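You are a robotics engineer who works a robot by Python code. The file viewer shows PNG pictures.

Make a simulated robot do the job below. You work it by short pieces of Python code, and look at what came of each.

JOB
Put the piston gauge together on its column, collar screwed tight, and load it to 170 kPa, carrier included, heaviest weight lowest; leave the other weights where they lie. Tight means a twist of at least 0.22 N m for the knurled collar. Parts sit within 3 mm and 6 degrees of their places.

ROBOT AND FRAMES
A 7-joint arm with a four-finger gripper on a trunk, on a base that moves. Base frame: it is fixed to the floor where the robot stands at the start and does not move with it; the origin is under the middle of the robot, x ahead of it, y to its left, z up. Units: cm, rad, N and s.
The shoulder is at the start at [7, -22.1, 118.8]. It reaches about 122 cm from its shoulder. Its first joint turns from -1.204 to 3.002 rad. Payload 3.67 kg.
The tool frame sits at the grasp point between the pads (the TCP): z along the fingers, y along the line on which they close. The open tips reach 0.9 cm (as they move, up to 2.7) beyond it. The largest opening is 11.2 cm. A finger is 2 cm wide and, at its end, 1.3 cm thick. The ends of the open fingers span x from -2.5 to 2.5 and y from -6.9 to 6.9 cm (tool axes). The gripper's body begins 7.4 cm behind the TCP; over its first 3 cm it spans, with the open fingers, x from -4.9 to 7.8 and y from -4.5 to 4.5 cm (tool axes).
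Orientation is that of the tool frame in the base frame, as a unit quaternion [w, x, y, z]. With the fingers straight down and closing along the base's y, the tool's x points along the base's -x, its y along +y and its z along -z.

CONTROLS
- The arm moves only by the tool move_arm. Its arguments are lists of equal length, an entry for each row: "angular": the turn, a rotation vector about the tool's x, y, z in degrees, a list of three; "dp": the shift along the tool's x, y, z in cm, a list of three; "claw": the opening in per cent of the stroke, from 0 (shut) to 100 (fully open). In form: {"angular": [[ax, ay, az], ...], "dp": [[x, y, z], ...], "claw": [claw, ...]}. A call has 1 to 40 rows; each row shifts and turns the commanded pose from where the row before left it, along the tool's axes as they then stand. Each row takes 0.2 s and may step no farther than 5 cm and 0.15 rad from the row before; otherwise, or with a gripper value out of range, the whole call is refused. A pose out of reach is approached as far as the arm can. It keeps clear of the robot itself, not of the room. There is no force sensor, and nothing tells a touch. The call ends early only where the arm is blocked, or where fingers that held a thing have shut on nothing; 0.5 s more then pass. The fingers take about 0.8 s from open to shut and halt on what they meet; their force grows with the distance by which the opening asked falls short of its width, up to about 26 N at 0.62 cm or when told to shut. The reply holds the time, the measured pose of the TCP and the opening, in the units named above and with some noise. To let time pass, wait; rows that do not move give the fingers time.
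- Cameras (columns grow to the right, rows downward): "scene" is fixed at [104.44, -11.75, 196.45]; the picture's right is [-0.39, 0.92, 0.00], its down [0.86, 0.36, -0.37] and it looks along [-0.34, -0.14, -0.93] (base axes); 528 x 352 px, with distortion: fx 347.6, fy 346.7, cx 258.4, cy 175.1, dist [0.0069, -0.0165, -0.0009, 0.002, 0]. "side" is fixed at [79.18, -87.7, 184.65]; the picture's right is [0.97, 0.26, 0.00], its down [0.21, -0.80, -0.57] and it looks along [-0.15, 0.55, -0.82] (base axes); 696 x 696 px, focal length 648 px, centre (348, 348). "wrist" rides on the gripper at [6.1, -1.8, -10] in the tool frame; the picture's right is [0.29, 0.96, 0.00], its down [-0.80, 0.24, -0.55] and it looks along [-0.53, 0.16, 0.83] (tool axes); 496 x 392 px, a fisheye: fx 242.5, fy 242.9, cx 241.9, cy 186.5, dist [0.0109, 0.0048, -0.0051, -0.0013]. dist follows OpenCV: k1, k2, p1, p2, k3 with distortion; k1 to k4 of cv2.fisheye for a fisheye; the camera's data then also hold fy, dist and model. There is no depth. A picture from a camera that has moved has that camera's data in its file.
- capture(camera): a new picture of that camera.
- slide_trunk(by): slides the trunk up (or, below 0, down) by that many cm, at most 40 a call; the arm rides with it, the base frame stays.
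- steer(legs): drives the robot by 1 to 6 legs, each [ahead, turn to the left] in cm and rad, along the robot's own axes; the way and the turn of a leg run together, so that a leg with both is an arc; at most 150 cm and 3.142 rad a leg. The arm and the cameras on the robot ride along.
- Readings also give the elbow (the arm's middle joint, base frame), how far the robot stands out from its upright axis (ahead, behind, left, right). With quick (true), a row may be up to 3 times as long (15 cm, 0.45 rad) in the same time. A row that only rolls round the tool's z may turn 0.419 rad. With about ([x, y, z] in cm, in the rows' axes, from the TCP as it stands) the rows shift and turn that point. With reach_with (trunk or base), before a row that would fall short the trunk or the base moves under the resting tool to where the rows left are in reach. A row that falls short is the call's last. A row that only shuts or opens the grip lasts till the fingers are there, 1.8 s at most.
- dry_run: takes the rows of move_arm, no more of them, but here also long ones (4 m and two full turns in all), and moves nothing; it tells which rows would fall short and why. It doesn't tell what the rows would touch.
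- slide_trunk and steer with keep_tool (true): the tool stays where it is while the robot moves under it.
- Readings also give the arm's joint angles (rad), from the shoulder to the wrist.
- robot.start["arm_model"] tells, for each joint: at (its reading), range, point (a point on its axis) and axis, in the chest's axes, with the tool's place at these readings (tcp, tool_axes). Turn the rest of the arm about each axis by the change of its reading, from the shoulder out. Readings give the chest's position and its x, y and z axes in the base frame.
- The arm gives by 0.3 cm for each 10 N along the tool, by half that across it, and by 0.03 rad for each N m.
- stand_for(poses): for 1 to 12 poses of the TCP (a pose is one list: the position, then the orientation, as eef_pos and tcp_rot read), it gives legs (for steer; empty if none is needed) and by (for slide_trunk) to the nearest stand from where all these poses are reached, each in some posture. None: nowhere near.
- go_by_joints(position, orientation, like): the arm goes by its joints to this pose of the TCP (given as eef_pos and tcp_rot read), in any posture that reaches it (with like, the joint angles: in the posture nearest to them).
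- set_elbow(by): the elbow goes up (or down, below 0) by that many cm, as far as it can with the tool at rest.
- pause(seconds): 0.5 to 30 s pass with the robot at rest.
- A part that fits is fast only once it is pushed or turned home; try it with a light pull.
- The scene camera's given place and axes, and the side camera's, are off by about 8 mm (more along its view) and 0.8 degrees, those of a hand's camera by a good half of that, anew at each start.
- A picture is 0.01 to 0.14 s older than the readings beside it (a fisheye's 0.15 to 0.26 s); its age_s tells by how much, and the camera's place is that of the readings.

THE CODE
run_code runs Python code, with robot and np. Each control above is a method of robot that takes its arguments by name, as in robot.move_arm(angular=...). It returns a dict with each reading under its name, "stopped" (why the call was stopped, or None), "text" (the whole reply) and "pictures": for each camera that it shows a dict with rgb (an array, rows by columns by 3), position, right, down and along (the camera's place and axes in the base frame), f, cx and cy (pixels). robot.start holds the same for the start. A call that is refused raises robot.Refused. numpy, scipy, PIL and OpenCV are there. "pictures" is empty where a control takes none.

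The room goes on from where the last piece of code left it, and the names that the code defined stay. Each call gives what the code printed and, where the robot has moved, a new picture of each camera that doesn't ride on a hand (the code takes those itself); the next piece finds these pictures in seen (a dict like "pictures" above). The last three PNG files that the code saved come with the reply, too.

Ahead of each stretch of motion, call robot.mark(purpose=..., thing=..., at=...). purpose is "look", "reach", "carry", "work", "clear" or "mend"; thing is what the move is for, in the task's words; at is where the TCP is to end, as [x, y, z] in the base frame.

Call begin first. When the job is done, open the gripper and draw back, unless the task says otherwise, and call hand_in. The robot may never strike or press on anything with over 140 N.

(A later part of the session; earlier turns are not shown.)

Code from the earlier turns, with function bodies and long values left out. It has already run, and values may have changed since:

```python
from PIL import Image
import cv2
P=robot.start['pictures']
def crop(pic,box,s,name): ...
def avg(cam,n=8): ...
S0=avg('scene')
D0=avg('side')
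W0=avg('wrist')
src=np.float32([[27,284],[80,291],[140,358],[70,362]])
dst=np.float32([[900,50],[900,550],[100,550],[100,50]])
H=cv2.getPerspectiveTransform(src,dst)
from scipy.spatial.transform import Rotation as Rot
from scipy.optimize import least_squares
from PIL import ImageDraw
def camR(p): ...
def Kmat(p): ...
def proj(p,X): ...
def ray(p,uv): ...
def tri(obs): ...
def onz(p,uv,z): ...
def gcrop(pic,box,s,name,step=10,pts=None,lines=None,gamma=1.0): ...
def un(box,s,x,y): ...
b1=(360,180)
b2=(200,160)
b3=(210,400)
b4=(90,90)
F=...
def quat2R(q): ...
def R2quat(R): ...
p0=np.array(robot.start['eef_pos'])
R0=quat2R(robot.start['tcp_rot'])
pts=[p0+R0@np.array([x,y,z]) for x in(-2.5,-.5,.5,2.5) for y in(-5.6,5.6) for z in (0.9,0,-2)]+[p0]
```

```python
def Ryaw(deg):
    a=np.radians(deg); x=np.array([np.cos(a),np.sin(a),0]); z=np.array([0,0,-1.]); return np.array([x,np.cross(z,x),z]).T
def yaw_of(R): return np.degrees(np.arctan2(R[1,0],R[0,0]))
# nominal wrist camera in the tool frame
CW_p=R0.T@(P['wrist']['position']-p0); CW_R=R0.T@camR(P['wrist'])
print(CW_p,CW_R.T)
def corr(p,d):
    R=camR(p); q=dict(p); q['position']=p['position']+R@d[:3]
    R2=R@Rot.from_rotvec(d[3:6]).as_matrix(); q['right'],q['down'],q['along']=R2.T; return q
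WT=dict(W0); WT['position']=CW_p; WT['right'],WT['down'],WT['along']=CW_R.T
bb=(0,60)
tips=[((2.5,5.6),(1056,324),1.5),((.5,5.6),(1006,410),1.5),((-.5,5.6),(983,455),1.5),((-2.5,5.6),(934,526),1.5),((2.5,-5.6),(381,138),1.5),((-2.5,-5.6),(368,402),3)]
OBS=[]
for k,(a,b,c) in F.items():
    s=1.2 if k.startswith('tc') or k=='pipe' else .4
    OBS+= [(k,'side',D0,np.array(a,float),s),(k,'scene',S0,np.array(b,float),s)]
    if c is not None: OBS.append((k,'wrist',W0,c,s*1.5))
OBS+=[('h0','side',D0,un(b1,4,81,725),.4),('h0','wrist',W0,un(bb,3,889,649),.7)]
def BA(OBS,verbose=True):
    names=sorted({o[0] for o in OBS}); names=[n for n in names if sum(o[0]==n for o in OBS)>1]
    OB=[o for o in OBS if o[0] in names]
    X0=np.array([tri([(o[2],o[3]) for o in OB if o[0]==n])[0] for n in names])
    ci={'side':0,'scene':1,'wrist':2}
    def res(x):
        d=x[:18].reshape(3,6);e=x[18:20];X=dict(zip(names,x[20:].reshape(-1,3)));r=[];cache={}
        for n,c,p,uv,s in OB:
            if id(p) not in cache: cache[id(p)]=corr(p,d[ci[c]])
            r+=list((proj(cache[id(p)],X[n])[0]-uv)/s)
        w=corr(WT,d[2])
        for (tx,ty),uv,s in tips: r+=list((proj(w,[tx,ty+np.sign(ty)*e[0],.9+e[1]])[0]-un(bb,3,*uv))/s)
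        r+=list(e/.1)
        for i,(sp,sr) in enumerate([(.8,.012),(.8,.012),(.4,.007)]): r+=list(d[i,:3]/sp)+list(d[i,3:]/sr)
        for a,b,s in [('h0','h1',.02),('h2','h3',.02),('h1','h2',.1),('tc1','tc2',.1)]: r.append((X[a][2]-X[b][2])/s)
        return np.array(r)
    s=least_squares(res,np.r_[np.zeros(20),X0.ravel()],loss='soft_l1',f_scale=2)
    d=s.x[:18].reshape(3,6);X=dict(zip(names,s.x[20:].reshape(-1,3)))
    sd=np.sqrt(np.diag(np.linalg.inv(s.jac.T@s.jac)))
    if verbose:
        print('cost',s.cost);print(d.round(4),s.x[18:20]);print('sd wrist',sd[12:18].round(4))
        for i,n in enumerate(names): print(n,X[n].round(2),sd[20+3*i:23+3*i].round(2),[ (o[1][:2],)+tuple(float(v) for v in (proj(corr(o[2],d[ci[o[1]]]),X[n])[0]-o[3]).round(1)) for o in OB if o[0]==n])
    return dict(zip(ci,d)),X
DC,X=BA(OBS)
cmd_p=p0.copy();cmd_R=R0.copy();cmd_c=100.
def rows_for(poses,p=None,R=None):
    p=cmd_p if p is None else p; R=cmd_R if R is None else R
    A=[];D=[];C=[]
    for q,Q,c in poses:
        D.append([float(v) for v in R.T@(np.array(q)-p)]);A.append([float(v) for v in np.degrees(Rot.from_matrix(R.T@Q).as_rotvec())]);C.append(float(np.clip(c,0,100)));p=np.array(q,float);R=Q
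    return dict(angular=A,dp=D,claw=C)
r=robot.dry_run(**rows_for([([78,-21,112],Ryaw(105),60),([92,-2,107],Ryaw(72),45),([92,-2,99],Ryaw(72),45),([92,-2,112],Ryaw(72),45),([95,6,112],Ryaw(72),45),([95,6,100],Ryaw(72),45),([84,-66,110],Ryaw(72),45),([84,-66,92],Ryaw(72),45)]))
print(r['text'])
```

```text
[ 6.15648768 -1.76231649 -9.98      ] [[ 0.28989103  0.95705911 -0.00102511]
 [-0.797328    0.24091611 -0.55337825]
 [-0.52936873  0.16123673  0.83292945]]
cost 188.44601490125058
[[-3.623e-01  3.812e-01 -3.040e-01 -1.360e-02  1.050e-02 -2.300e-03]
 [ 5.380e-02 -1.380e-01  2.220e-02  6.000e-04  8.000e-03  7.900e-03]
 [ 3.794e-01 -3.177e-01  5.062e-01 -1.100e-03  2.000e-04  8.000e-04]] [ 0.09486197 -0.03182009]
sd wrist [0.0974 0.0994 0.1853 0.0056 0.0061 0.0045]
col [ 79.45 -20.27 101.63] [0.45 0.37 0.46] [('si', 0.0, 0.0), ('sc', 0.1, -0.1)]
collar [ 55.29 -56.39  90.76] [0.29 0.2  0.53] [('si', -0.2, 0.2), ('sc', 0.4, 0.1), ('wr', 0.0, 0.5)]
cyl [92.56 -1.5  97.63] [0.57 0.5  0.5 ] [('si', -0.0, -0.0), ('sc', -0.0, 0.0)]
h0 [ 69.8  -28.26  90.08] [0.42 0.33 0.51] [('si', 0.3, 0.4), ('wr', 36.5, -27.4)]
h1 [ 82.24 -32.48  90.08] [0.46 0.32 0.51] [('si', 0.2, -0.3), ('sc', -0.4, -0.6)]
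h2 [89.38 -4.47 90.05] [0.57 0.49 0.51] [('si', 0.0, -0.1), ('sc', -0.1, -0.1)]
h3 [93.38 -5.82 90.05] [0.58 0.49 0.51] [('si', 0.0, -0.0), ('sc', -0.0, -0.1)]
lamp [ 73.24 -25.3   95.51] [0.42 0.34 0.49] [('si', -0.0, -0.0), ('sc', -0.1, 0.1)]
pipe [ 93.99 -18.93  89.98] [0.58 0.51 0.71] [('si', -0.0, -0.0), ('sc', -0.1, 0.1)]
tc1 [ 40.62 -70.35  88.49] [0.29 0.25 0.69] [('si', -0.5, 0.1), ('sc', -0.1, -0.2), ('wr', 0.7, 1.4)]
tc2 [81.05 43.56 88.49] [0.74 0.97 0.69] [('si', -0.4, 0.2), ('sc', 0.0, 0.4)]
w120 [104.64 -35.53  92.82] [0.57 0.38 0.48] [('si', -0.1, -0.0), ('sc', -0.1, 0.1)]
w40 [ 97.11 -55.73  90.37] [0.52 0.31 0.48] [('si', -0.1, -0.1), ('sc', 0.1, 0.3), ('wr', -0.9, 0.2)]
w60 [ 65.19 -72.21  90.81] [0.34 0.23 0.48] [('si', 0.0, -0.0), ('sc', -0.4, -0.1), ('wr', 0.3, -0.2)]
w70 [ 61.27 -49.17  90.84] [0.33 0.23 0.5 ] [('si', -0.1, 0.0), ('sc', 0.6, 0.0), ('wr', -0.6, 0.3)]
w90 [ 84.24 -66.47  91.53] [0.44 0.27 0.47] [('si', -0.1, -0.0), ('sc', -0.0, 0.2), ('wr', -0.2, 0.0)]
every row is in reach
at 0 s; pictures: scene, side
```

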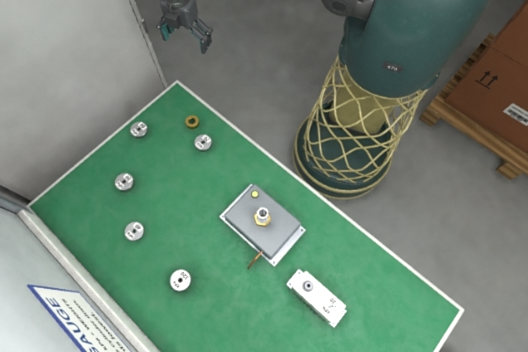

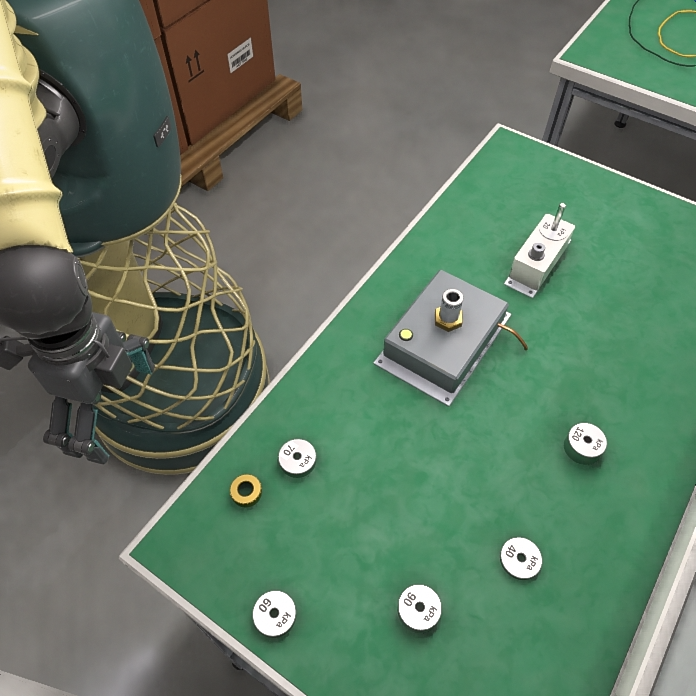

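```python
OBS=[o for o in OBS if o[0]!='h0']+[('h1','wrist',W0,un(bb,3,889,649),.7)]
def BA(OBS,verbose=True):
    names=sorted({o[0] for o in OBS}); names=[n for n in names if sum(o[0]==n for o in OBS)>1]
    OB=[o for o in OBS if o[0] in names]
    X0=np.array([tri([(o[2],o[3]) for o in OB if o[0]==n])[0] for n in names])
    ci={'side':0,'scene':1,'wrist':2}
    wid=[];[wid.append(id(o[2])) for o in OB if o[1]=='wrist' and id(o[2]) not in wid]
    nw=len(wid);nx=len(names)*3
    def cams(x):
        d=x[:18].reshape(3,6);wd=x[20+nx:].reshape(-1,6);cache={}
        for n,c,p,uv,s in OB:
            if id(p) not in cache: cache[id(p)]=corr(p,d[ci[c]]+(wd[wid.index(id(p))] if c=='wrist' else 0))
        return cache
    def res(x):
        d=x[:18].reshape(3,6);e=x[18:20];X=dict(zip(names,x[20:20+nx].reshape(-1,3)));r=[];cache=cams(x)
        for n,c,p,uv,s in OB: r+=list((proj(cache[id(p)],X[n])[0]-uv)/s)
        w=corr(WT,d[2])
        for (tx,ty),uv,s in tips: r+=list((proj(w,[tx,ty+np.sign(ty)*e[0],.9+e[1]])[0]-un(bb,3,*uv))/s)
        r+=list(e/.1)
        r+=list((x[20+nx:].reshape(-1,6)/np.array([.03]*3+[.0012]*3)).ravel())
        for i,(sp,sr) in enumerate([(.8,.012),(.8,.012),(.4,.007)]): r+=list(d[i,:3]/sp)+list(d[i,3:]/sr)
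        for a,b,s in [('h0','h1',.02),('h2','h3',.02),('h1','h2',.1),('tc1','tc2',.1),('h4','h1',.02),('h5','h1',.02)]:
            if a in X and b in X: r.append((X[a][2]-X[b][2])/s)
        return np.array(r)
    s=least_squares(res,np.r_[np.zeros(20),X0.ravel(),np.zeros(6*nw)],loss='soft_l1',f_scale=2,x_scale='jac')
    d=s.x[:18].reshape(3,6);X=dict(zip(names,s.x[20:20+nx].reshape(-1,3)))
    sd=np.sqrt(np.diag(np.linalg.inv(s.jac.T@s.jac)));cache=cams(s.x)
    if verbose:
        print('cost',s.cost);print(d.round(4),s.x[18:20]);print('sd wrist',sd[12:18].round(4))
        for i,n in enumerate(names): print(n,X[n].round(2),sd[20+3*i:23+3*i].round(2),' '.join('%s(%.1f,%.1f)'%(o[1][:2],*(proj(cache[id(o[2])],X[n])[0]-o[3])) for o in OB if o[0]==n))
    return dict(zip(ci,d)),X
np.set_printoptions(suppress=True,linewidth=160)
DC,X=BA(OBS)
from scipy.spatial.transform import Slerp
LOG=[]
def show(r):
    R=quat2R(r['tcp_rot'])
    print('t',r['time'],'pos',r['eef_pos'],'cmd',cmd_p.round(2),'yaw %.2f'%yaw_of(R),'roterr',np.degrees(Rot.from_matrix(R@cmd_R.T).as_rotvec()).round(2),'w',r['width'],'stop',r['stopped'])
    print('   q',r['joint angles'],'chest',r['chest position'],'elbow',r['elbow'])
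def run(poses):
    global cmd_p,cmd_R,cmd_c,last
    for i in range(0,len(poses),40):
        ch=poses[i:i+40]
        r=robot.move_arm(**rows_for(ch)); cmd_p=np.array(ch[-1][0],float);cmd_R=ch[-1][1];cmd_c=ch[-1][2];last=r
        LOG.append((cmd_p.copy(),cmd_R.copy(),cmd_c,{k:v for k,v in r.items() if k!='pictures'}))
        show(r)
        if r['stopped']: print(r['text']);break
    return r
cmd_yaw=yaw_of(R0)%360
def path(wps,v=4.2,w=7.5,blend=3.,ramp=2.5,nmin=2):
    # wps: (pos,yaw,claw); rounded corners, eased start and stop
    K=np.array([np.r_[cmd_p,cmd_yaw,cmd_c]]+[np.r_[p,y,c] for p,y,c in wps],float)
    cost=lambda d:np.maximum(np.maximum(np.linalg.norm(d[:,:3],axis=1)/v,abs(d[:,3])/w),1e-6)
    pts=[K[0]]
    for i in range(1,len(K)-1):
        la=np.linalg.norm((K[i]-K[i-1])[:3]);lb=np.linalg.norm((K[i+1]-K[i])[:3])
        a=K[i]+(K[i-1]-K[i])*min(.5,blend/max(la,1e-6));b=K[i]+(K[i+1]-K[i])*min(.5,blend/max(lb,1e-6))
        pts+=[(1-t)**2*a+2*t*(1-t)*K[i]+t*t*b for t in np.linspace(0,1,9)]
    pts=np.array(pts+[K[-1]]);s=np.r_[0,np.cumsum(cost(np.diff(pts,axis=0)))]
    n=nmin
    while True:
        i=np.arange(n)+.5;sp=np.minimum(1,np.minimum(i,n-i)/ramp)
        if sp.sum()>=s[-1]:break
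        n+=1
    u=np.cumsum(sp)/sp.sum()*s[-1]
    Q=np.array([np.interp(u,s,pts[:,j]) for j in range(5)]).T
    return [(q[:3],Ryaw(q[3]),q[4]) for q in Q]
def go(wps,**k):
    global cmd_yaw
    ps=path(wps,**k);r=run(ps);cmd_yaw=wps[-1][1];return r
robot.mark(purpose='reach',thing='cylinder',at=[92.5,-1.5,98.5])
r=go([([78,-21,110],110,60)])
print(r['text']);print(r['pictures'].keys())
W1=avg('wrist');D1=avg('side');S1=avg('scene')
gcrop(W1,(0,0,496,392),3,'a.png',step=20,pts=proj(corr(W1,DC['wrist']),list(X.values())))
```

```text
cost 5.959280024476948
[[-0.0585  0.4874 -0.172  -0.0102  0.0022 -0.0013]
 [ 0.3189 -0.1192  0.0939  0.0069  0.0076  0.0035]
 [ 0.3651 -0.3116  0.5039 -0.0002  0.0011  0.004 ]] [ 0.09268985 -0.03535304]
sd wrist [0.093  0.0972 0.1839 0.0054 0.0058 0.0044]
col [ 78.81 -20.26 101.76] [0.4  0.37 0.43] si(0.0,0.0) sc(0.0,-0.0)
collar [ 54.86 -56.46  91.36] [0.26 0.19 0.47] si(-0.1,0.1) sc(0.1,0.1) wr(0.0,0.2)
cyl [91.8  -1.44 97.65] [0.52 0.5  0.46] si(-0.0,-0.0) sc(-0.0,0.0)
h1 [ 81.56 -32.37  90.03] [0.42 0.31 0.47] si(0.2,-0.0) sc(-0.1,-0.3) wr(0.3,-0.4)
h2 [88.57 -4.39 90.04] [0.51 0.48 0.47] si(-0.0,0.1) sc(0.1,0.0)
h3 [92.57 -5.74 90.05] [0.53 0.48 0.47] si(0.0,0.0) sc(0.1,-0.0)
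lamp [ 72.59 -25.31  95.72] [0.38 0.34 0.46] si(-0.1,-0.0) sc(-0.1,0.1)
pipe [ 93.23 -18.86  90.03] [0.53 0.51 0.69] si(-0.0,-0.0) sc(-0.0,0.0)
tc1 [ 40.27 -70.34  88.98] [0.27 0.24 0.63] si(-0.0,-0.0) sc(0.0,0.2) wr(-0.1,-0.1)
tc2 [80.1  43.24 88.98] [0.68 0.95 0.64] si(-0.1,-0.2) sc(-0.2,0.2)
w120 [103.93 -35.4   92.79] [0.53 0.37 0.46] si(-0.0,-0.0) sc(-0.0,0.0)
w40 [ 96.46 -55.64  90.57] [0.48 0.31 0.47] si(-0.0,0.0) sc(0.1,0.0) wr(-0.1,0.1)
w60 [ 64.74 -72.14  91.21] [0.31 0.23 0.44] si(0.1,-0.1) sc(-0.3,-0.0) wr(-0.0,-0.3)
w70 [ 60.79 -49.27  91.4 ] [0.29 0.22 0.45] si(0.0,0.1) sc(0.2,-0.1) wr(-0.1,0.1)
w90 [ 83.69 -66.38  91.81] [0.4  0.26 0.45] si(-0.1,0.0) sc(-0.0,0.1) wr(0.1,0.2)
t 3.6 pos [78.1, -20.77, 110.01] cmd [ 78. -21. 110.] yaw 110.36 roterr [0.   0.   0.36] w 6.7 stop None
   q [2.538, -0.209, -0.182, 1.677, 0.349, -0.913, 0.962] chest [-0.03, -0.02, 118.89] elbow [38.91, -12.06, 158.87]
time: 3.6
eef_pos: [78.1, -20.77, 110.01]
tcp_rot: [0.0, 0.571, 0.821, 0.0]
width: 6.7
joint angles: [2.538, -0.209, -0.182, 1.677, 0.349, -0.913, 0.962]
elbow: [38.91, -12.06, 158.87]
joints allow a turn about the tool's z of: [0.175, -5.061]
trunk travel left (down, up): [-63.6, 20.4]
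robot x, y, heading: [0.1, 0.18, -0.003]
stands out: [84.4, 28.0, 30.0, 30.1]
chest position: [-0.03, -0.02, 118.89]
chest axes: [[1.0, 0.0, 0.0], [0.0, 1.0, 0.0004], [0.0, -0.0004, 1.0]]
dict_keys([])
at 4 s; pictures: scene, side, a.png
```

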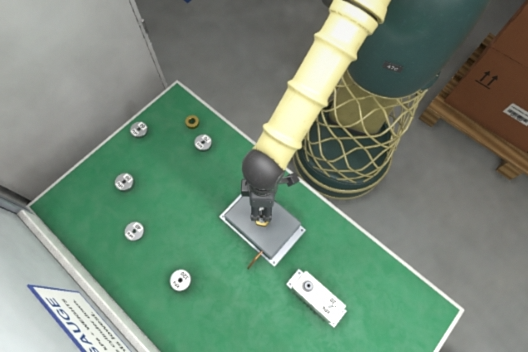

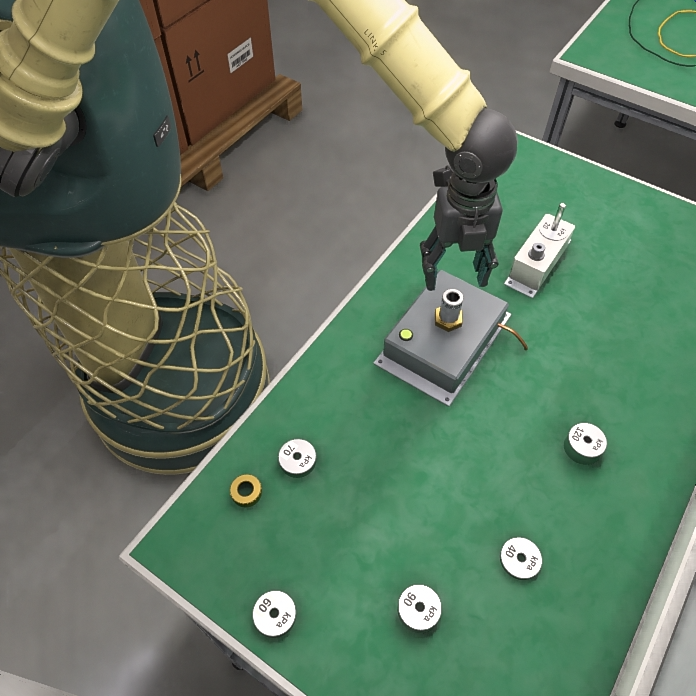

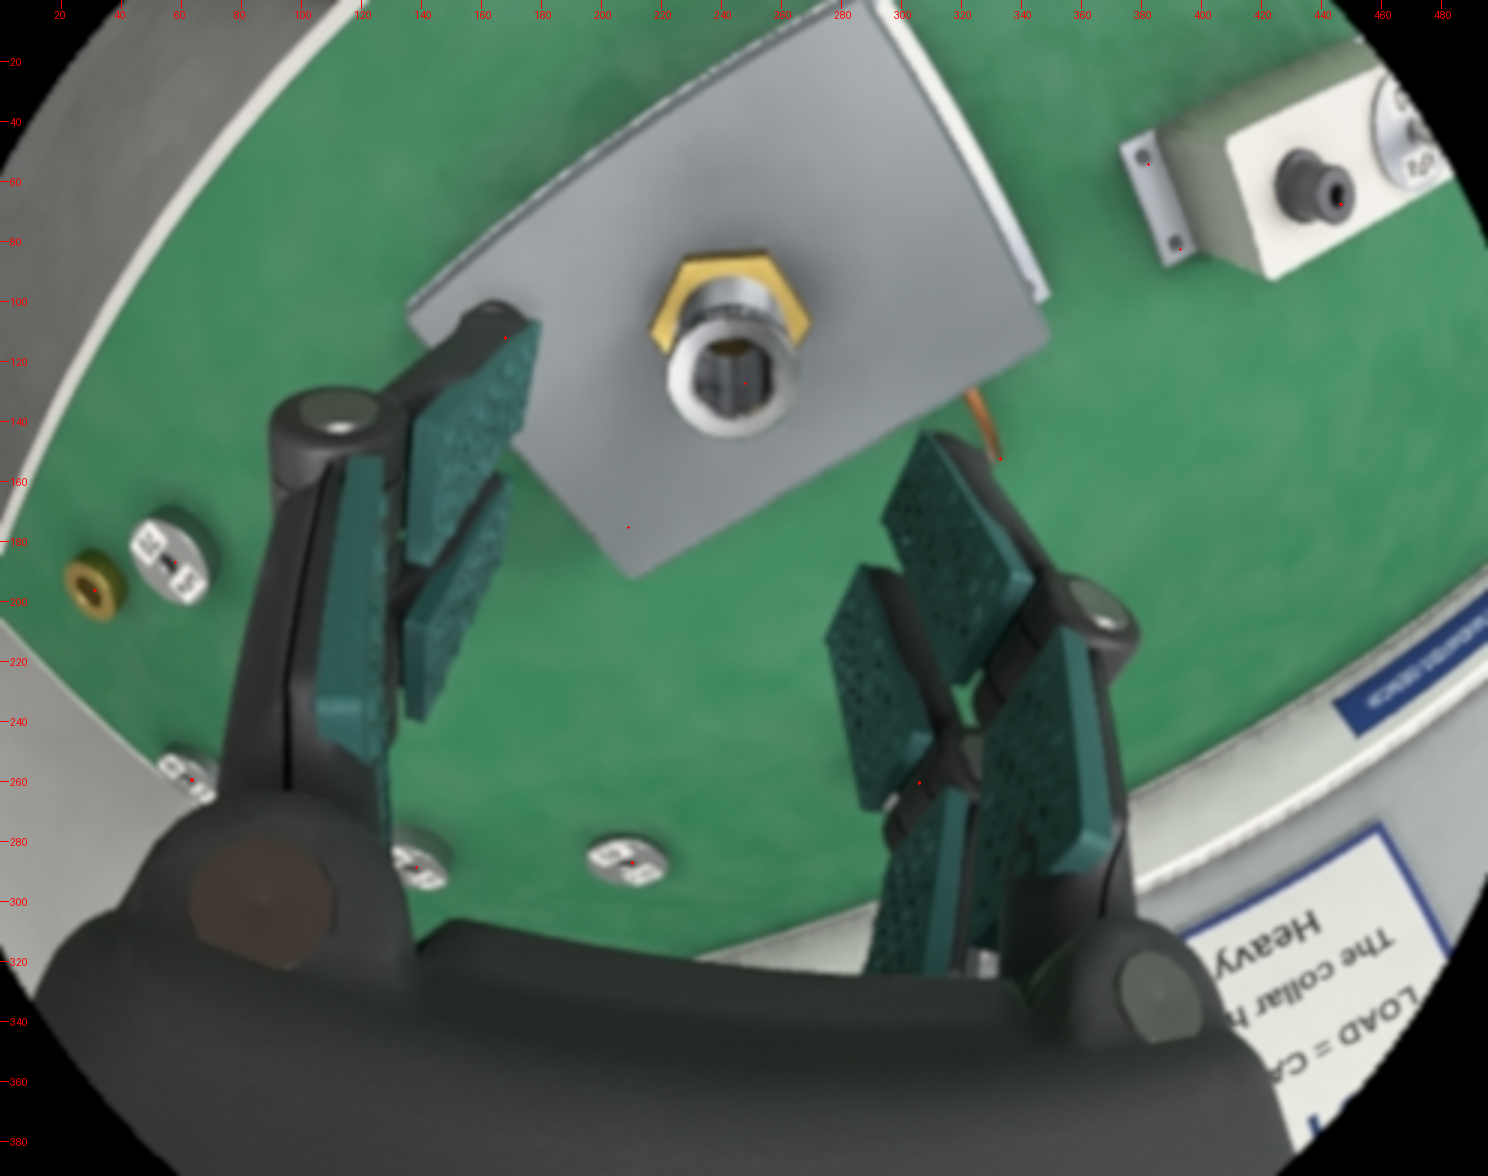

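```python
for i in range(4):
    c=robot.capture(camera='wrist');w=c['pictures']['wrist'];print(w['position'],w['right'],w['along'],c['taken'])
print(c['text'])
for y in (90,72,50,20,0):
    print(y,robot.dry_run(**rows_for([(cmd_p,Ryaw(y),60)]))['text'])
print(robot.dry_run(**rows_for(path([([91.8,-1.4,106],72,45)])))['text'])
u=lambda x,y:un((0,0),3,x,y)
gcrop(W1,(200,70,290,160),10,'a.png');gcrop(W1,(365,10,490,105),9,'b.png');gcrop(W1,(10,160,240,310),5,'c.png')
```

```text
[ 74.24 -15.74 119.97] [0.7969 0.6042 0.0019] [ 0.3365 -0.4413 -0.8319] 
[ 74.24 -15.74 119.97] [0.7969 0.6042 0.0019] [ 0.3365 -0.4413 -0.8319] 
[ 74.24 -15.74 119.97] [0.7969 0.6042 0.0019] [ 0.3365 -0.4413 -0.8319] 
[ 74.24 -15.74 119.97] [0.7969 0.6042 0.0019] [ 0.3365 -0.4413 -0.8319] 
taken
90 every row is in reach
72 every row is in reach
50 every row is in reach
20 every row is in reach
0 every row is in reach
every row is in reach
at 4 s; pictures: scene, side, a.png, b.png, c.png
```

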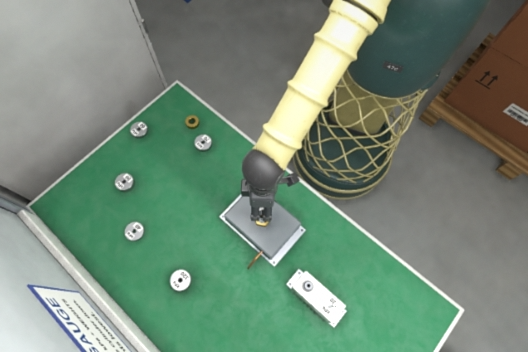

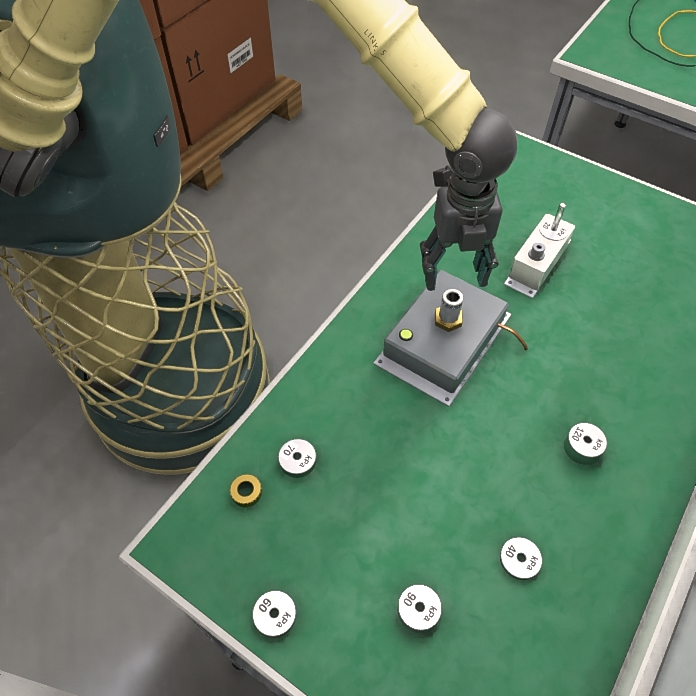

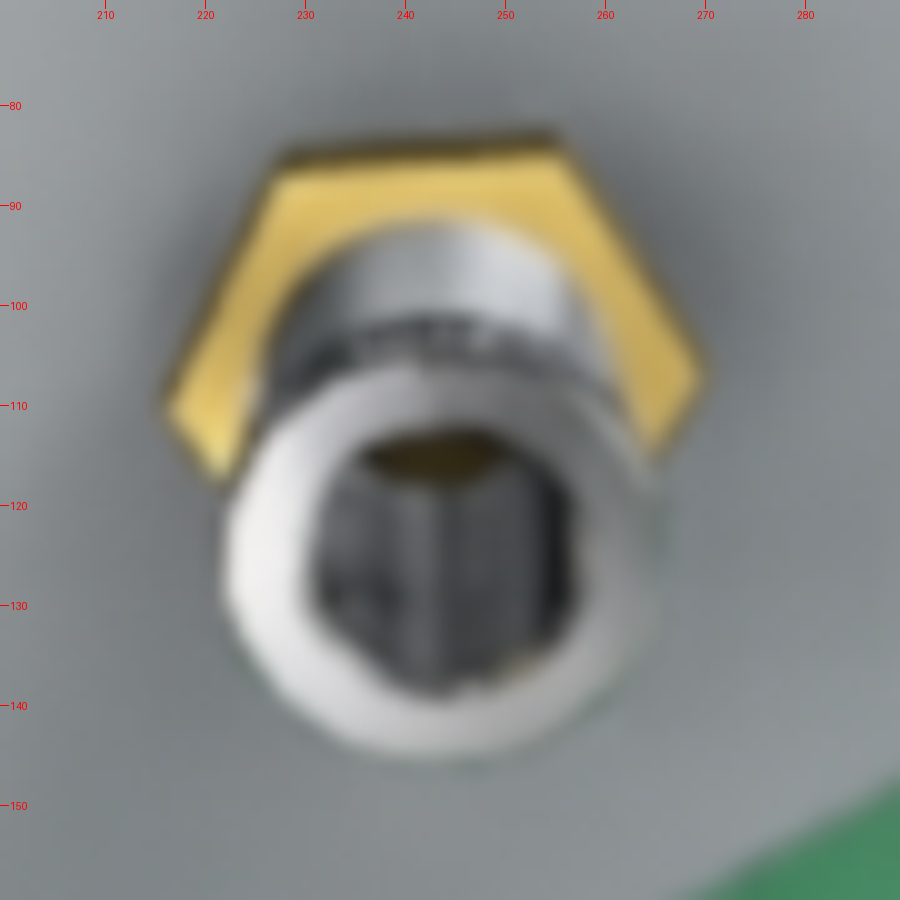

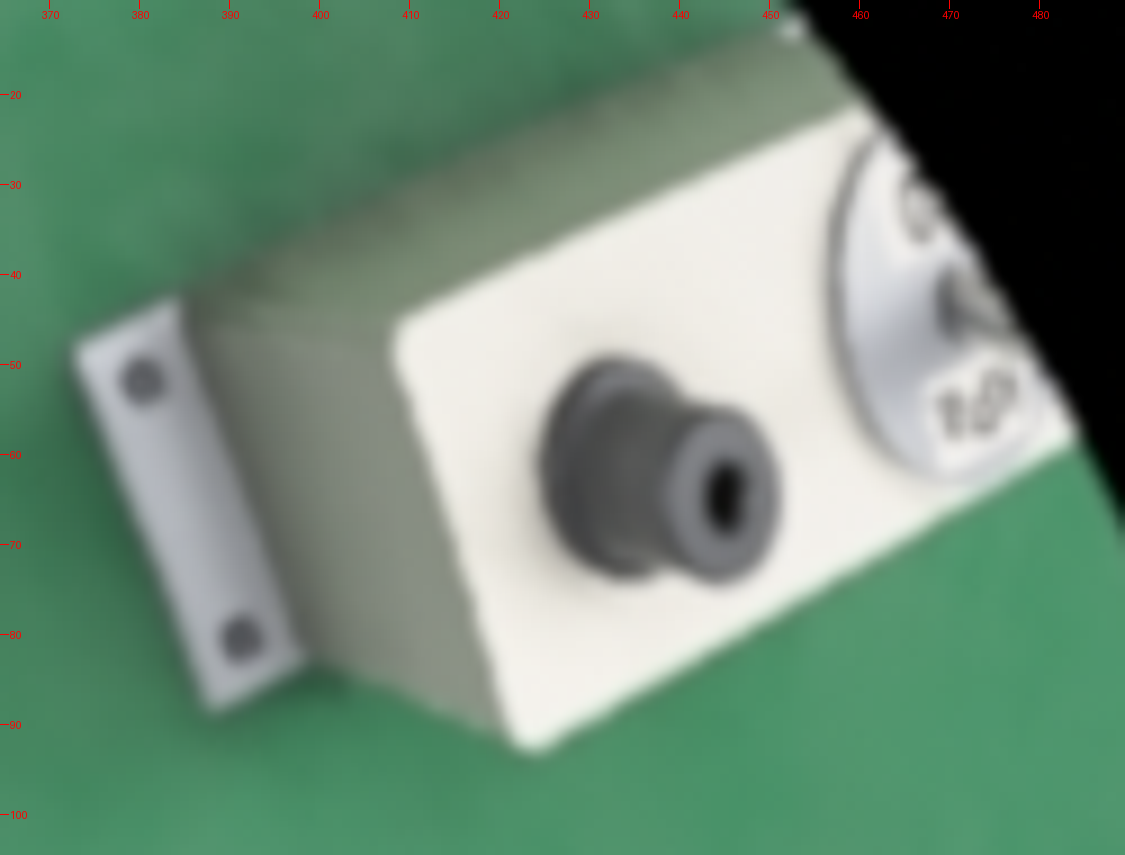

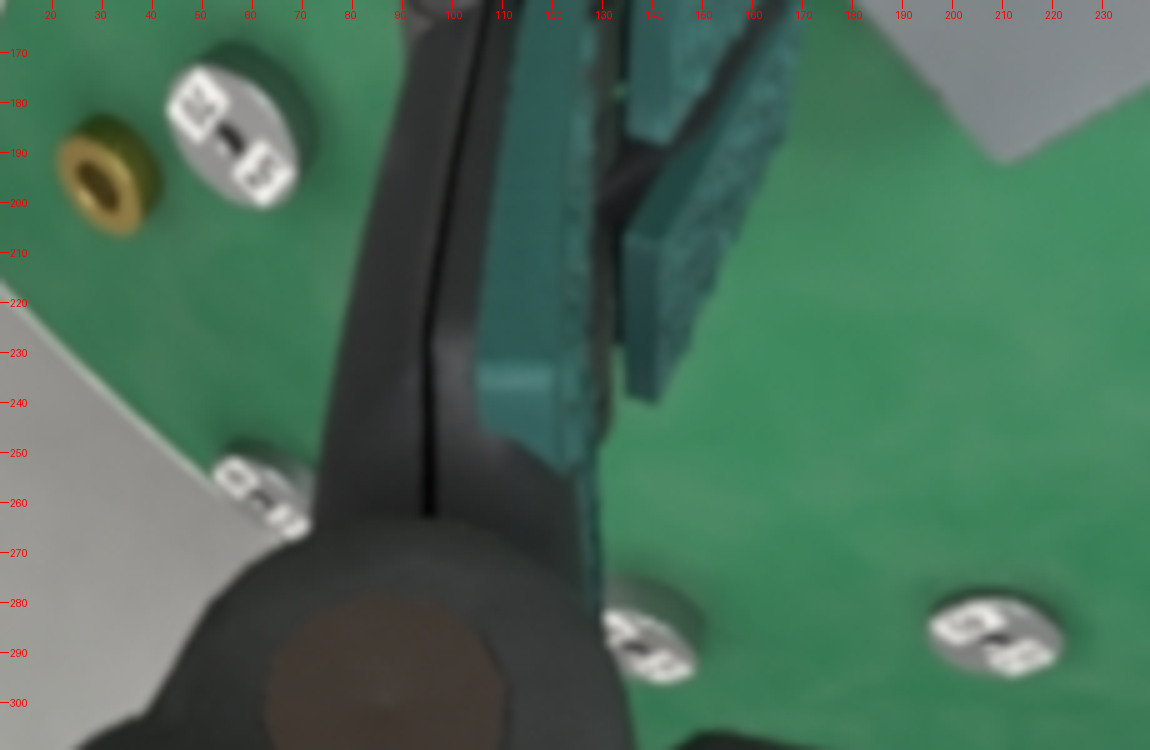

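```python
bA=(200,70);bB=(365,10);bC=(10,160)
OBS+=[('col','wrist',W1,un(bA,10,443,564),.5),('h2','wrist',W1,un(bB,9,143,382),.4),('h3','wrist',W1,un(bB,9,241,639),.4),('cyl','wrist',W1,un(bB,9,723,496),.4),
('collar','wrist',W1,un(bC,5,99,186),.5),('w70','wrist',W1,un(bC,5,231,137),.4),('w60','wrist',W1,un(bC,5,262,497),.5),('w90','wrist',W1,un(bC,5,640,647),.5),('w40','wrist',W1,un(bC,5,996,638),.4),('pipe','wrist',W1,u(996,458),1.2)]
DC,X=BA(OBS)
Dc=corr(D0,DC['side']);Sc=corr(S0,DC['scene'])
print('stem base',tri([(Dc,un((515,195),12,466,408)),(Sc,un((290,265),14,550,585))]))
print('stem top',tri([(Dc,un((515,195),12,574,120)),(Sc,un((290,265),14,618,567))]))
```

```text
cost 8.004227711373305
[[ 0.0391  0.4379  0.0437 -0.0092 -0.0014 -0.0033]
 [ 0.3005 -0.3744  0.3214  0.008   0.0087 -0.0005]
 [ 0.3313 -0.3061  0.4884  0.      0.0039  0.0037]] [ 0.10225918 -0.03902112]
sd wrist [0.0641 0.0806 0.1719 0.0036 0.0029 0.0029]
col [ 78.44 -20.29 101.96] [0.08 0.08 0.19] si(0.0,-0.0) sc(-0.0,-0.0) wr(0.0,-0.0)
collar [ 54.7  -56.43  91.63] [0.12 0.12 0.22] si(-0.1,0.0) sc(0.1,0.1) wr(-0.1,0.2) wr(-0.0,-0.1)
cyl [91.3  -1.43 97.76] [0.14 0.16 0.22] si(-0.1,0.0) sc(0.1,0.1) wr(0.0,0.1)
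h1 [ 81.21 -32.33  90.23] [0.11 0.12 0.24] si(0.2,-0.0) sc(-0.1,-0.3) wr(0.5,-0.5)
h2 [88.1  -4.39 90.23] [0.13 0.16 0.23] si(0.0,0.0) sc(0.1,0.1) wr(-0.1,0.0)
h3 [92.08 -5.74 90.23] [0.14 0.16 0.23] si(-0.0,0.0) sc(0.0,-0.1) wr(0.1,0.0)
lamp [ 72.25 -25.33  95.93] [0.11 0.14 0.26] si(-0.1,-0.1) sc(-0.1,0.1)
pipe [ 92.81 -18.89  90.37] [0.19 0.17 0.35] si(0.3,-0.2) sc(-0.3,-0.1) wr(-0.2,-0.2)
tc1 [ 40.19 -70.29  89.19] [0.22 0.19 0.43] si(0.1,-0.1) sc(0.0,0.3) wr(-0.3,-0.5)
tc2 [79.47 43.11 89.19] [0.32 0.57 0.43] si(-0.1,-0.3) sc(-0.3,0.2)
w120 [103.52 -35.27  92.95] [0.12 0.15 0.29] si(0.0,0.0) sc(0.0,-0.0)
w40 [ 96.12 -55.48  90.77] [0.11 0.13 0.25] si(-0.1,0.0) sc(0.0,-0.1) wr(-0.1,0.3) wr(0.1,-0.0)
w60 [ 64.57 -72.    91.32] [0.13 0.13 0.25] si(-0.0,-0.1) sc(-0.1,0.1) wr(-0.0,-0.5) wr(0.2,0.3)
w70 [ 60.57 -49.25  91.64] [0.11 0.11 0.2 ] si(-0.0,0.1) sc(0.2,-0.1) wr(-0.0,0.1) wr(0.0,0.0)
w90 [ 83.47 -66.2   91.97] [0.11 0.13 0.26] si(0.1,0.1) sc(-0.0,0.1) wr(0.2,0.3) wr(-0.5,-0.2)
stem base (array([93.96458949,  5.82988393, 95.72557845]), [array([0.7, 0.4]), array([ 0.3, -0.4])])
stem top (array([ 93.88219629,   5.77386513, 101.90300155]), [array([0.3, 0.1]), array([ 0.1, -0.2])])
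at 4 s; pictures: none, as the robot has not moved
```

```python
robot.mark(purpose='reach',thing='cylinder',at=[91.3,-1.4,98.8])
r=go([([91.2,-1.65,103.5],71,42)])
print(r['text'])
W2=avg('wrist');D2=avg('side')
gcrop(W2,(0,0,496,392),3,'a.png',step=20,pts=proj(corr(W2,DC['wrist']),list(X.values())))
gcrop(D2,(490,150,610,300),7,'b.png')
```

```text
t 6.1 pos [91.14, -1.47, 103.41] cmd [ 91.2   -1.65 103.5 ] yaw 70.88 roterr [-0.35 -0.11 -0.12] w 4.64 stop None
   q [2.239, -0.251, 0.054, 1.192, 0.126, -1.03, 2.073] chest [-0.0, 0.01, 118.87] elbow [48.6, -9.13, 147.26]
time: 6.1
eef_pos: [91.14, -1.47, 103.41]
tcp_rot: [0.003, 0.815, 0.58, -0.001]
width: 4.64
joint angles: [2.239, -0.251, 0.054, 1.192, 0.126, -1.03, 2.073]
elbow: [48.6, -9.13, 147.26]
joints allow a turn about the tool's z of: [0.524, -5.76]
trunk travel left (down, up): [-63.6, 20.4]
robot x, y, heading: [0.1, 0.18, -0.003]
stands out: [97.0, 28.0, 30.0, 30.3]
chest position: [-0.0, 0.01, 118.87]
chest axes: [[1.0, 0.0001, -0.0003], [-0.0001, 1.0, 0.0002], [0.0003, -0.0002, 1.0]]
at 6 s; pictures: scene, side, a.png, b.png
```

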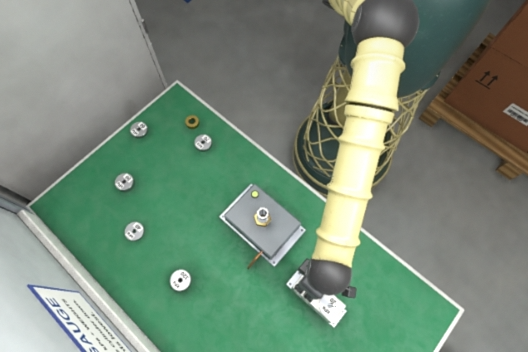

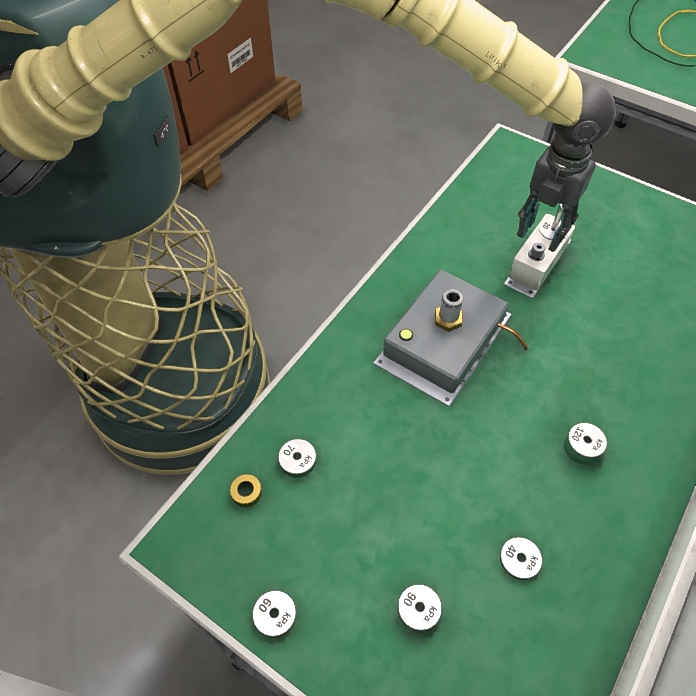

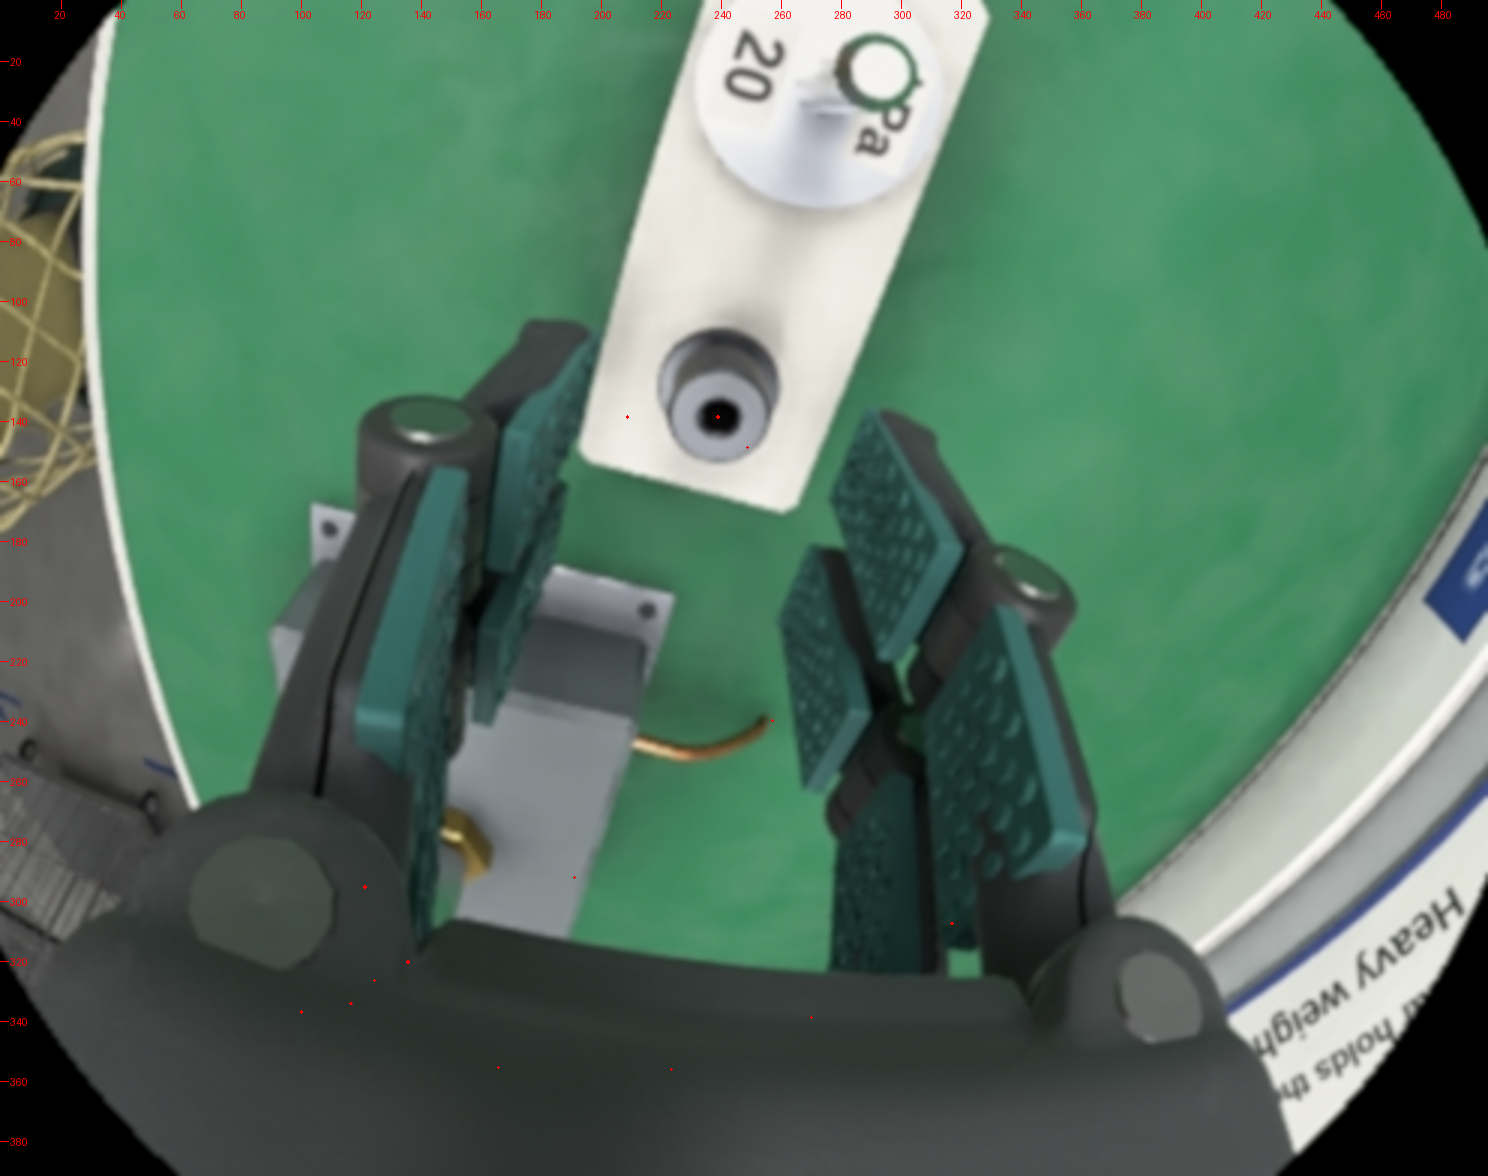

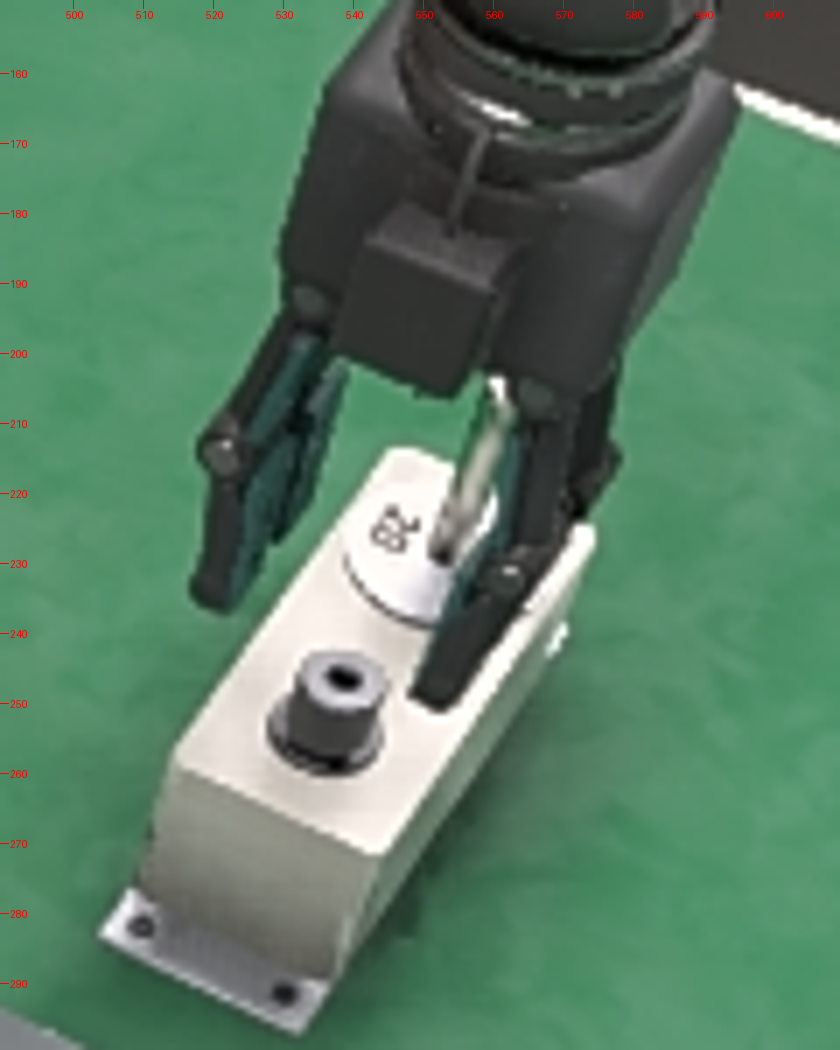

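```python
from scipy.ndimage import map_coordinates,gaussian_filter
def circ(c,r,a0=0,a1=360,n=72,R=None):
    t=np.radians(np.linspace(a0,a1,n));Q=np.c_[r*np.cos(t),r*np.sin(t),0*t]
    if R is not None:Q=Q@R.T
    return np.array(c)+Q
def edges(p,P3,P3o,rng=2.0,sign=0):
    # subpixel edge search from projected points P3 along the direction toward P3o
    a=proj(p,P3);b=proj(p,P3o);t=np.gradient(a,axis=0);n=np.c_[t[:,1],-t[:,0]];n/=np.linalg.norm(n,axis=1)[:,None];n*=np.sign(((b-a)*n).sum(1))[:,None]
    s=np.arange(-rng-.5,rng+.51,.1);Q=a[:,None]+s[None,:,None]*n[:,None]
    I=np.stack([map_coordinates(p['rgb'][...,k].astype(float),[Q[...,1],Q[...,0]],order=3,mode='nearest') for k in range(3)],-1)
    G=I[:,10:]-I[:,:-10];g=np.linalg.norm(G,axis=2) if sign==0 else sign*G.sum(2)/1.73
    j=g.argmax(1);w=g.max(1);w[(j==0)|(j==g.shape[1]-1)]=0
    return a+s[5:-5][j][:,None]*n,np.maximum(w,0)
def fitc(p,c,r,arcs=((0,355),),rng=2.5,sign=0,fixr=False,thr=6):
    c=np.array(c,float)
    for it in range(4):
        E=[];Wt=[]
        for a0,a1 in arcs:
            n=max(5,int((a1-a0)/5));e,w=edges(p,circ(c,r,a0,a1,n),circ(c,r+.05,a0,a1,n),rng if it<2 else min(rng,1.5),sign);E.append(e);Wt.append(w)
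        E=np.vstack(E);Wt=np.concatenate(Wt);E=E[Wt>thr];d=ray(p,E);Q=p['position']+d*((c[2]-p['position'][2])/d[:,2])[:,None]
        s=least_squares(lambda x:np.hypot(Q[:,0]-x[0],Q[:,1]-x[1])-(r if fixr else x[2]),[c[0],c[1],r],loss='cauchy',f_scale=.02)
        c[:2]=s.x[:2]
        if not fixr:r=s.x[2]
    return c,r,float(np.median(abs(s.fun))),len(E)
def pf(n,f):print(n,f[0].round(3),'r %.3f res %.3f n %d'%f[1:]);return f
def CWc(W):return corr(W,DC['wrist'])
f=pf('cyl hole',fitc(CWc(W2),X['cyl'],.45));f2=pf('cyl top',fitc(CWc(W2),X['cyl'],1.08,sign=-1))
OBS.append(('cyl','wrist',W2,proj(CWc(W2),(f[0]+f2[0])/2)[0],.3))
f=pf('stem top',fitc(CWc(W2),onz(CWc(W2),u(878,72),101.9),.45,sign=-1))
OBS+=[('stem','wrist',W2,proj(CWc(W2),f[0])[0],.3),('stem','side',D0,un((515,195),12,574,120),.4),
('h4','wrist',W2,u(329,529),.4),('h4','scene',S0,un(b2,5,511,351),.4),('h5','wrist',W2,u(647,610),.4),('h5','scene',S0,un(b2,5,370,513),.4),('pipe','wrist',W2,u(768,720),1.2)]
import inspect
DC,X=BA(OBS)
w=CWc(W2);Dc=corr(D0,DC['side']);c=X['cyl']
pf('plate',fitc(w,np.r_[X['stem'][:2],95.7],2.9,arcs=((160,300),)))
L=[circ(c,1.1),circ(c,.45),circ(c-[0,0,2],1.1),circ(c-[0,0,2],1.5),circ(c-[0,0,2.5],1.5),circ(X['stem'],.45),circ(X['stem']-[0,0,.2],.6),circ(np.r_[X['stem'][:2],c[2]-2],.6),circ(np.r_[X['stem'][:2],c[2]-2],2.9),circ(np.r_[X['stem'][:2],c[2]-2.5],2.9)]
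gcrop(W2,(190,0,340,180),6,'a.png',lines=[proj(w,l) for l in L])
gcrop(D0,(515,195,585,275),12,'b.png',lines=[proj(Dc,l) for l in L])
gcrop(W1,(400,10,490,105),10,'c.png',lines=[proj(CWc(W1),l) for l in L])
```

```text
cyl hole [91.326 -1.473 97.76 ] r 0.470 res 0.007 n 65
cyl top [91.324 -1.404 97.76 ] r 1.019 res 0.007 n 71
stem top [ 93.939   5.641 101.9  ] r 0.424 res 0.004 n 71
cost 11.129634110237204
[[ 0.0452  0.6137  0.0731 -0.0071 -0.0012 -0.0027]
 [ 0.0696 -0.4316  0.3305  0.0076  0.0111 -0.0013]
 [ 0.2992 -0.3077  0.492   0.0002  0.006   0.0051]] [ 0.10015272 -0.0408407 ]
sd wrist [0.062  0.0783 0.1596 0.0032 0.0027 0.0023]
col [ 78.44 -20.28 101.99] [0.06 0.07 0.17] si(-0.1,-0.0) sc(-0.0,0.0) wr(0.1,0.0)
collar [ 54.7  -56.36  91.58] [0.12 0.11 0.2 ] si(-0.0,0.1) sc(0.1,0.1) wr(-0.0,0.2) wr(-0.2,-0.1)
cyl [91.34 -1.41 97.8 ] [0.06 0.09 0.17] si(-0.1,0.1) sc(0.1,0.3) wr(0.1,0.1) wr(-0.1,-0.0)
h1 [ 81.21 -32.32  90.32] [0.09 0.1  0.18] si(0.2,-0.1) sc(-0.2,-0.4) wr(0.4,-0.3)
h2 [88.1  -4.39 90.32] [0.08 0.12 0.18] si(-0.0,0.0) sc(0.0,0.1) wr(-0.0,-0.0)
h3 [92.08 -5.74 90.32] [0.09 0.11 0.18] si(-0.1,0.0) sc(-0.0,-0.0) wr(0.1,0.0)
h4 [75.53 -7.96 90.32] [0.13 0.11 0.18] wr(0.1,-0.0) sc(0.2,-0.2)
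h5 [ 88.01 -12.42  90.32] [0.08 0.11 0.18] wr(0.2,-0.1) sc(0.1,-0.5)
lamp [ 72.26 -25.32  95.99] [0.09 0.14 0.24] si(-0.1,-0.1) sc(-0.1,0.2)
pipe [ 92.75 -18.85  90.4 ] [0.12 0.14 0.24] si(-0.1,-0.3) sc(-0.2,-0.1) wr(-0.4,-0.6) wr(0.8,0.3)
stem [ 93.89   5.63 102.14] [0.07 0.09 0.22] wr(-0.0,0.0) si(0.3,0.0)
tc1 [ 40.2  -70.21  89.24] [0.22 0.18 0.41] si(0.0,-0.1) sc(0.0,0.2) wr(-0.4,-0.2)
tc2 [79.48 43.22 89.24] [0.27 0.52 0.42] si(-0.3,-0.2) sc(-0.2,0.4)
w120 [103.51 -35.25  92.95] [0.09 0.13 0.27] si(-0.0,-0.0) sc(-0.0,0.0)
w40 [ 96.11 -55.45  90.76] [0.1  0.11 0.23] si(-0.1,0.0) sc(-0.0,-0.1) wr(-0.1,0.3) wr(0.1,-0.1)
w60 [ 64.55 -71.93  91.26] [0.13 0.12 0.23] si(0.0,-0.1) sc(-0.1,0.1) wr(0.0,-0.5) wr(0.1,0.4)
w70 [ 60.57 -49.18  91.61] [0.11 0.1  0.18] si(0.0,0.1) sc(0.3,0.0) wr(-0.0,0.0) wr(-0.1,0.0)
w90 [ 83.46 -66.16  91.92] [0.11 0.12 0.23] si(0.1,0.1) sc(-0.0,0.1) wr(0.1,0.3) wr(-0.5,-0.2)
plate [93.943  5.89  95.7  ] r 2.990 res 0.019 n 21
at 6 s; pictures: a.png, b.png, c.png
```

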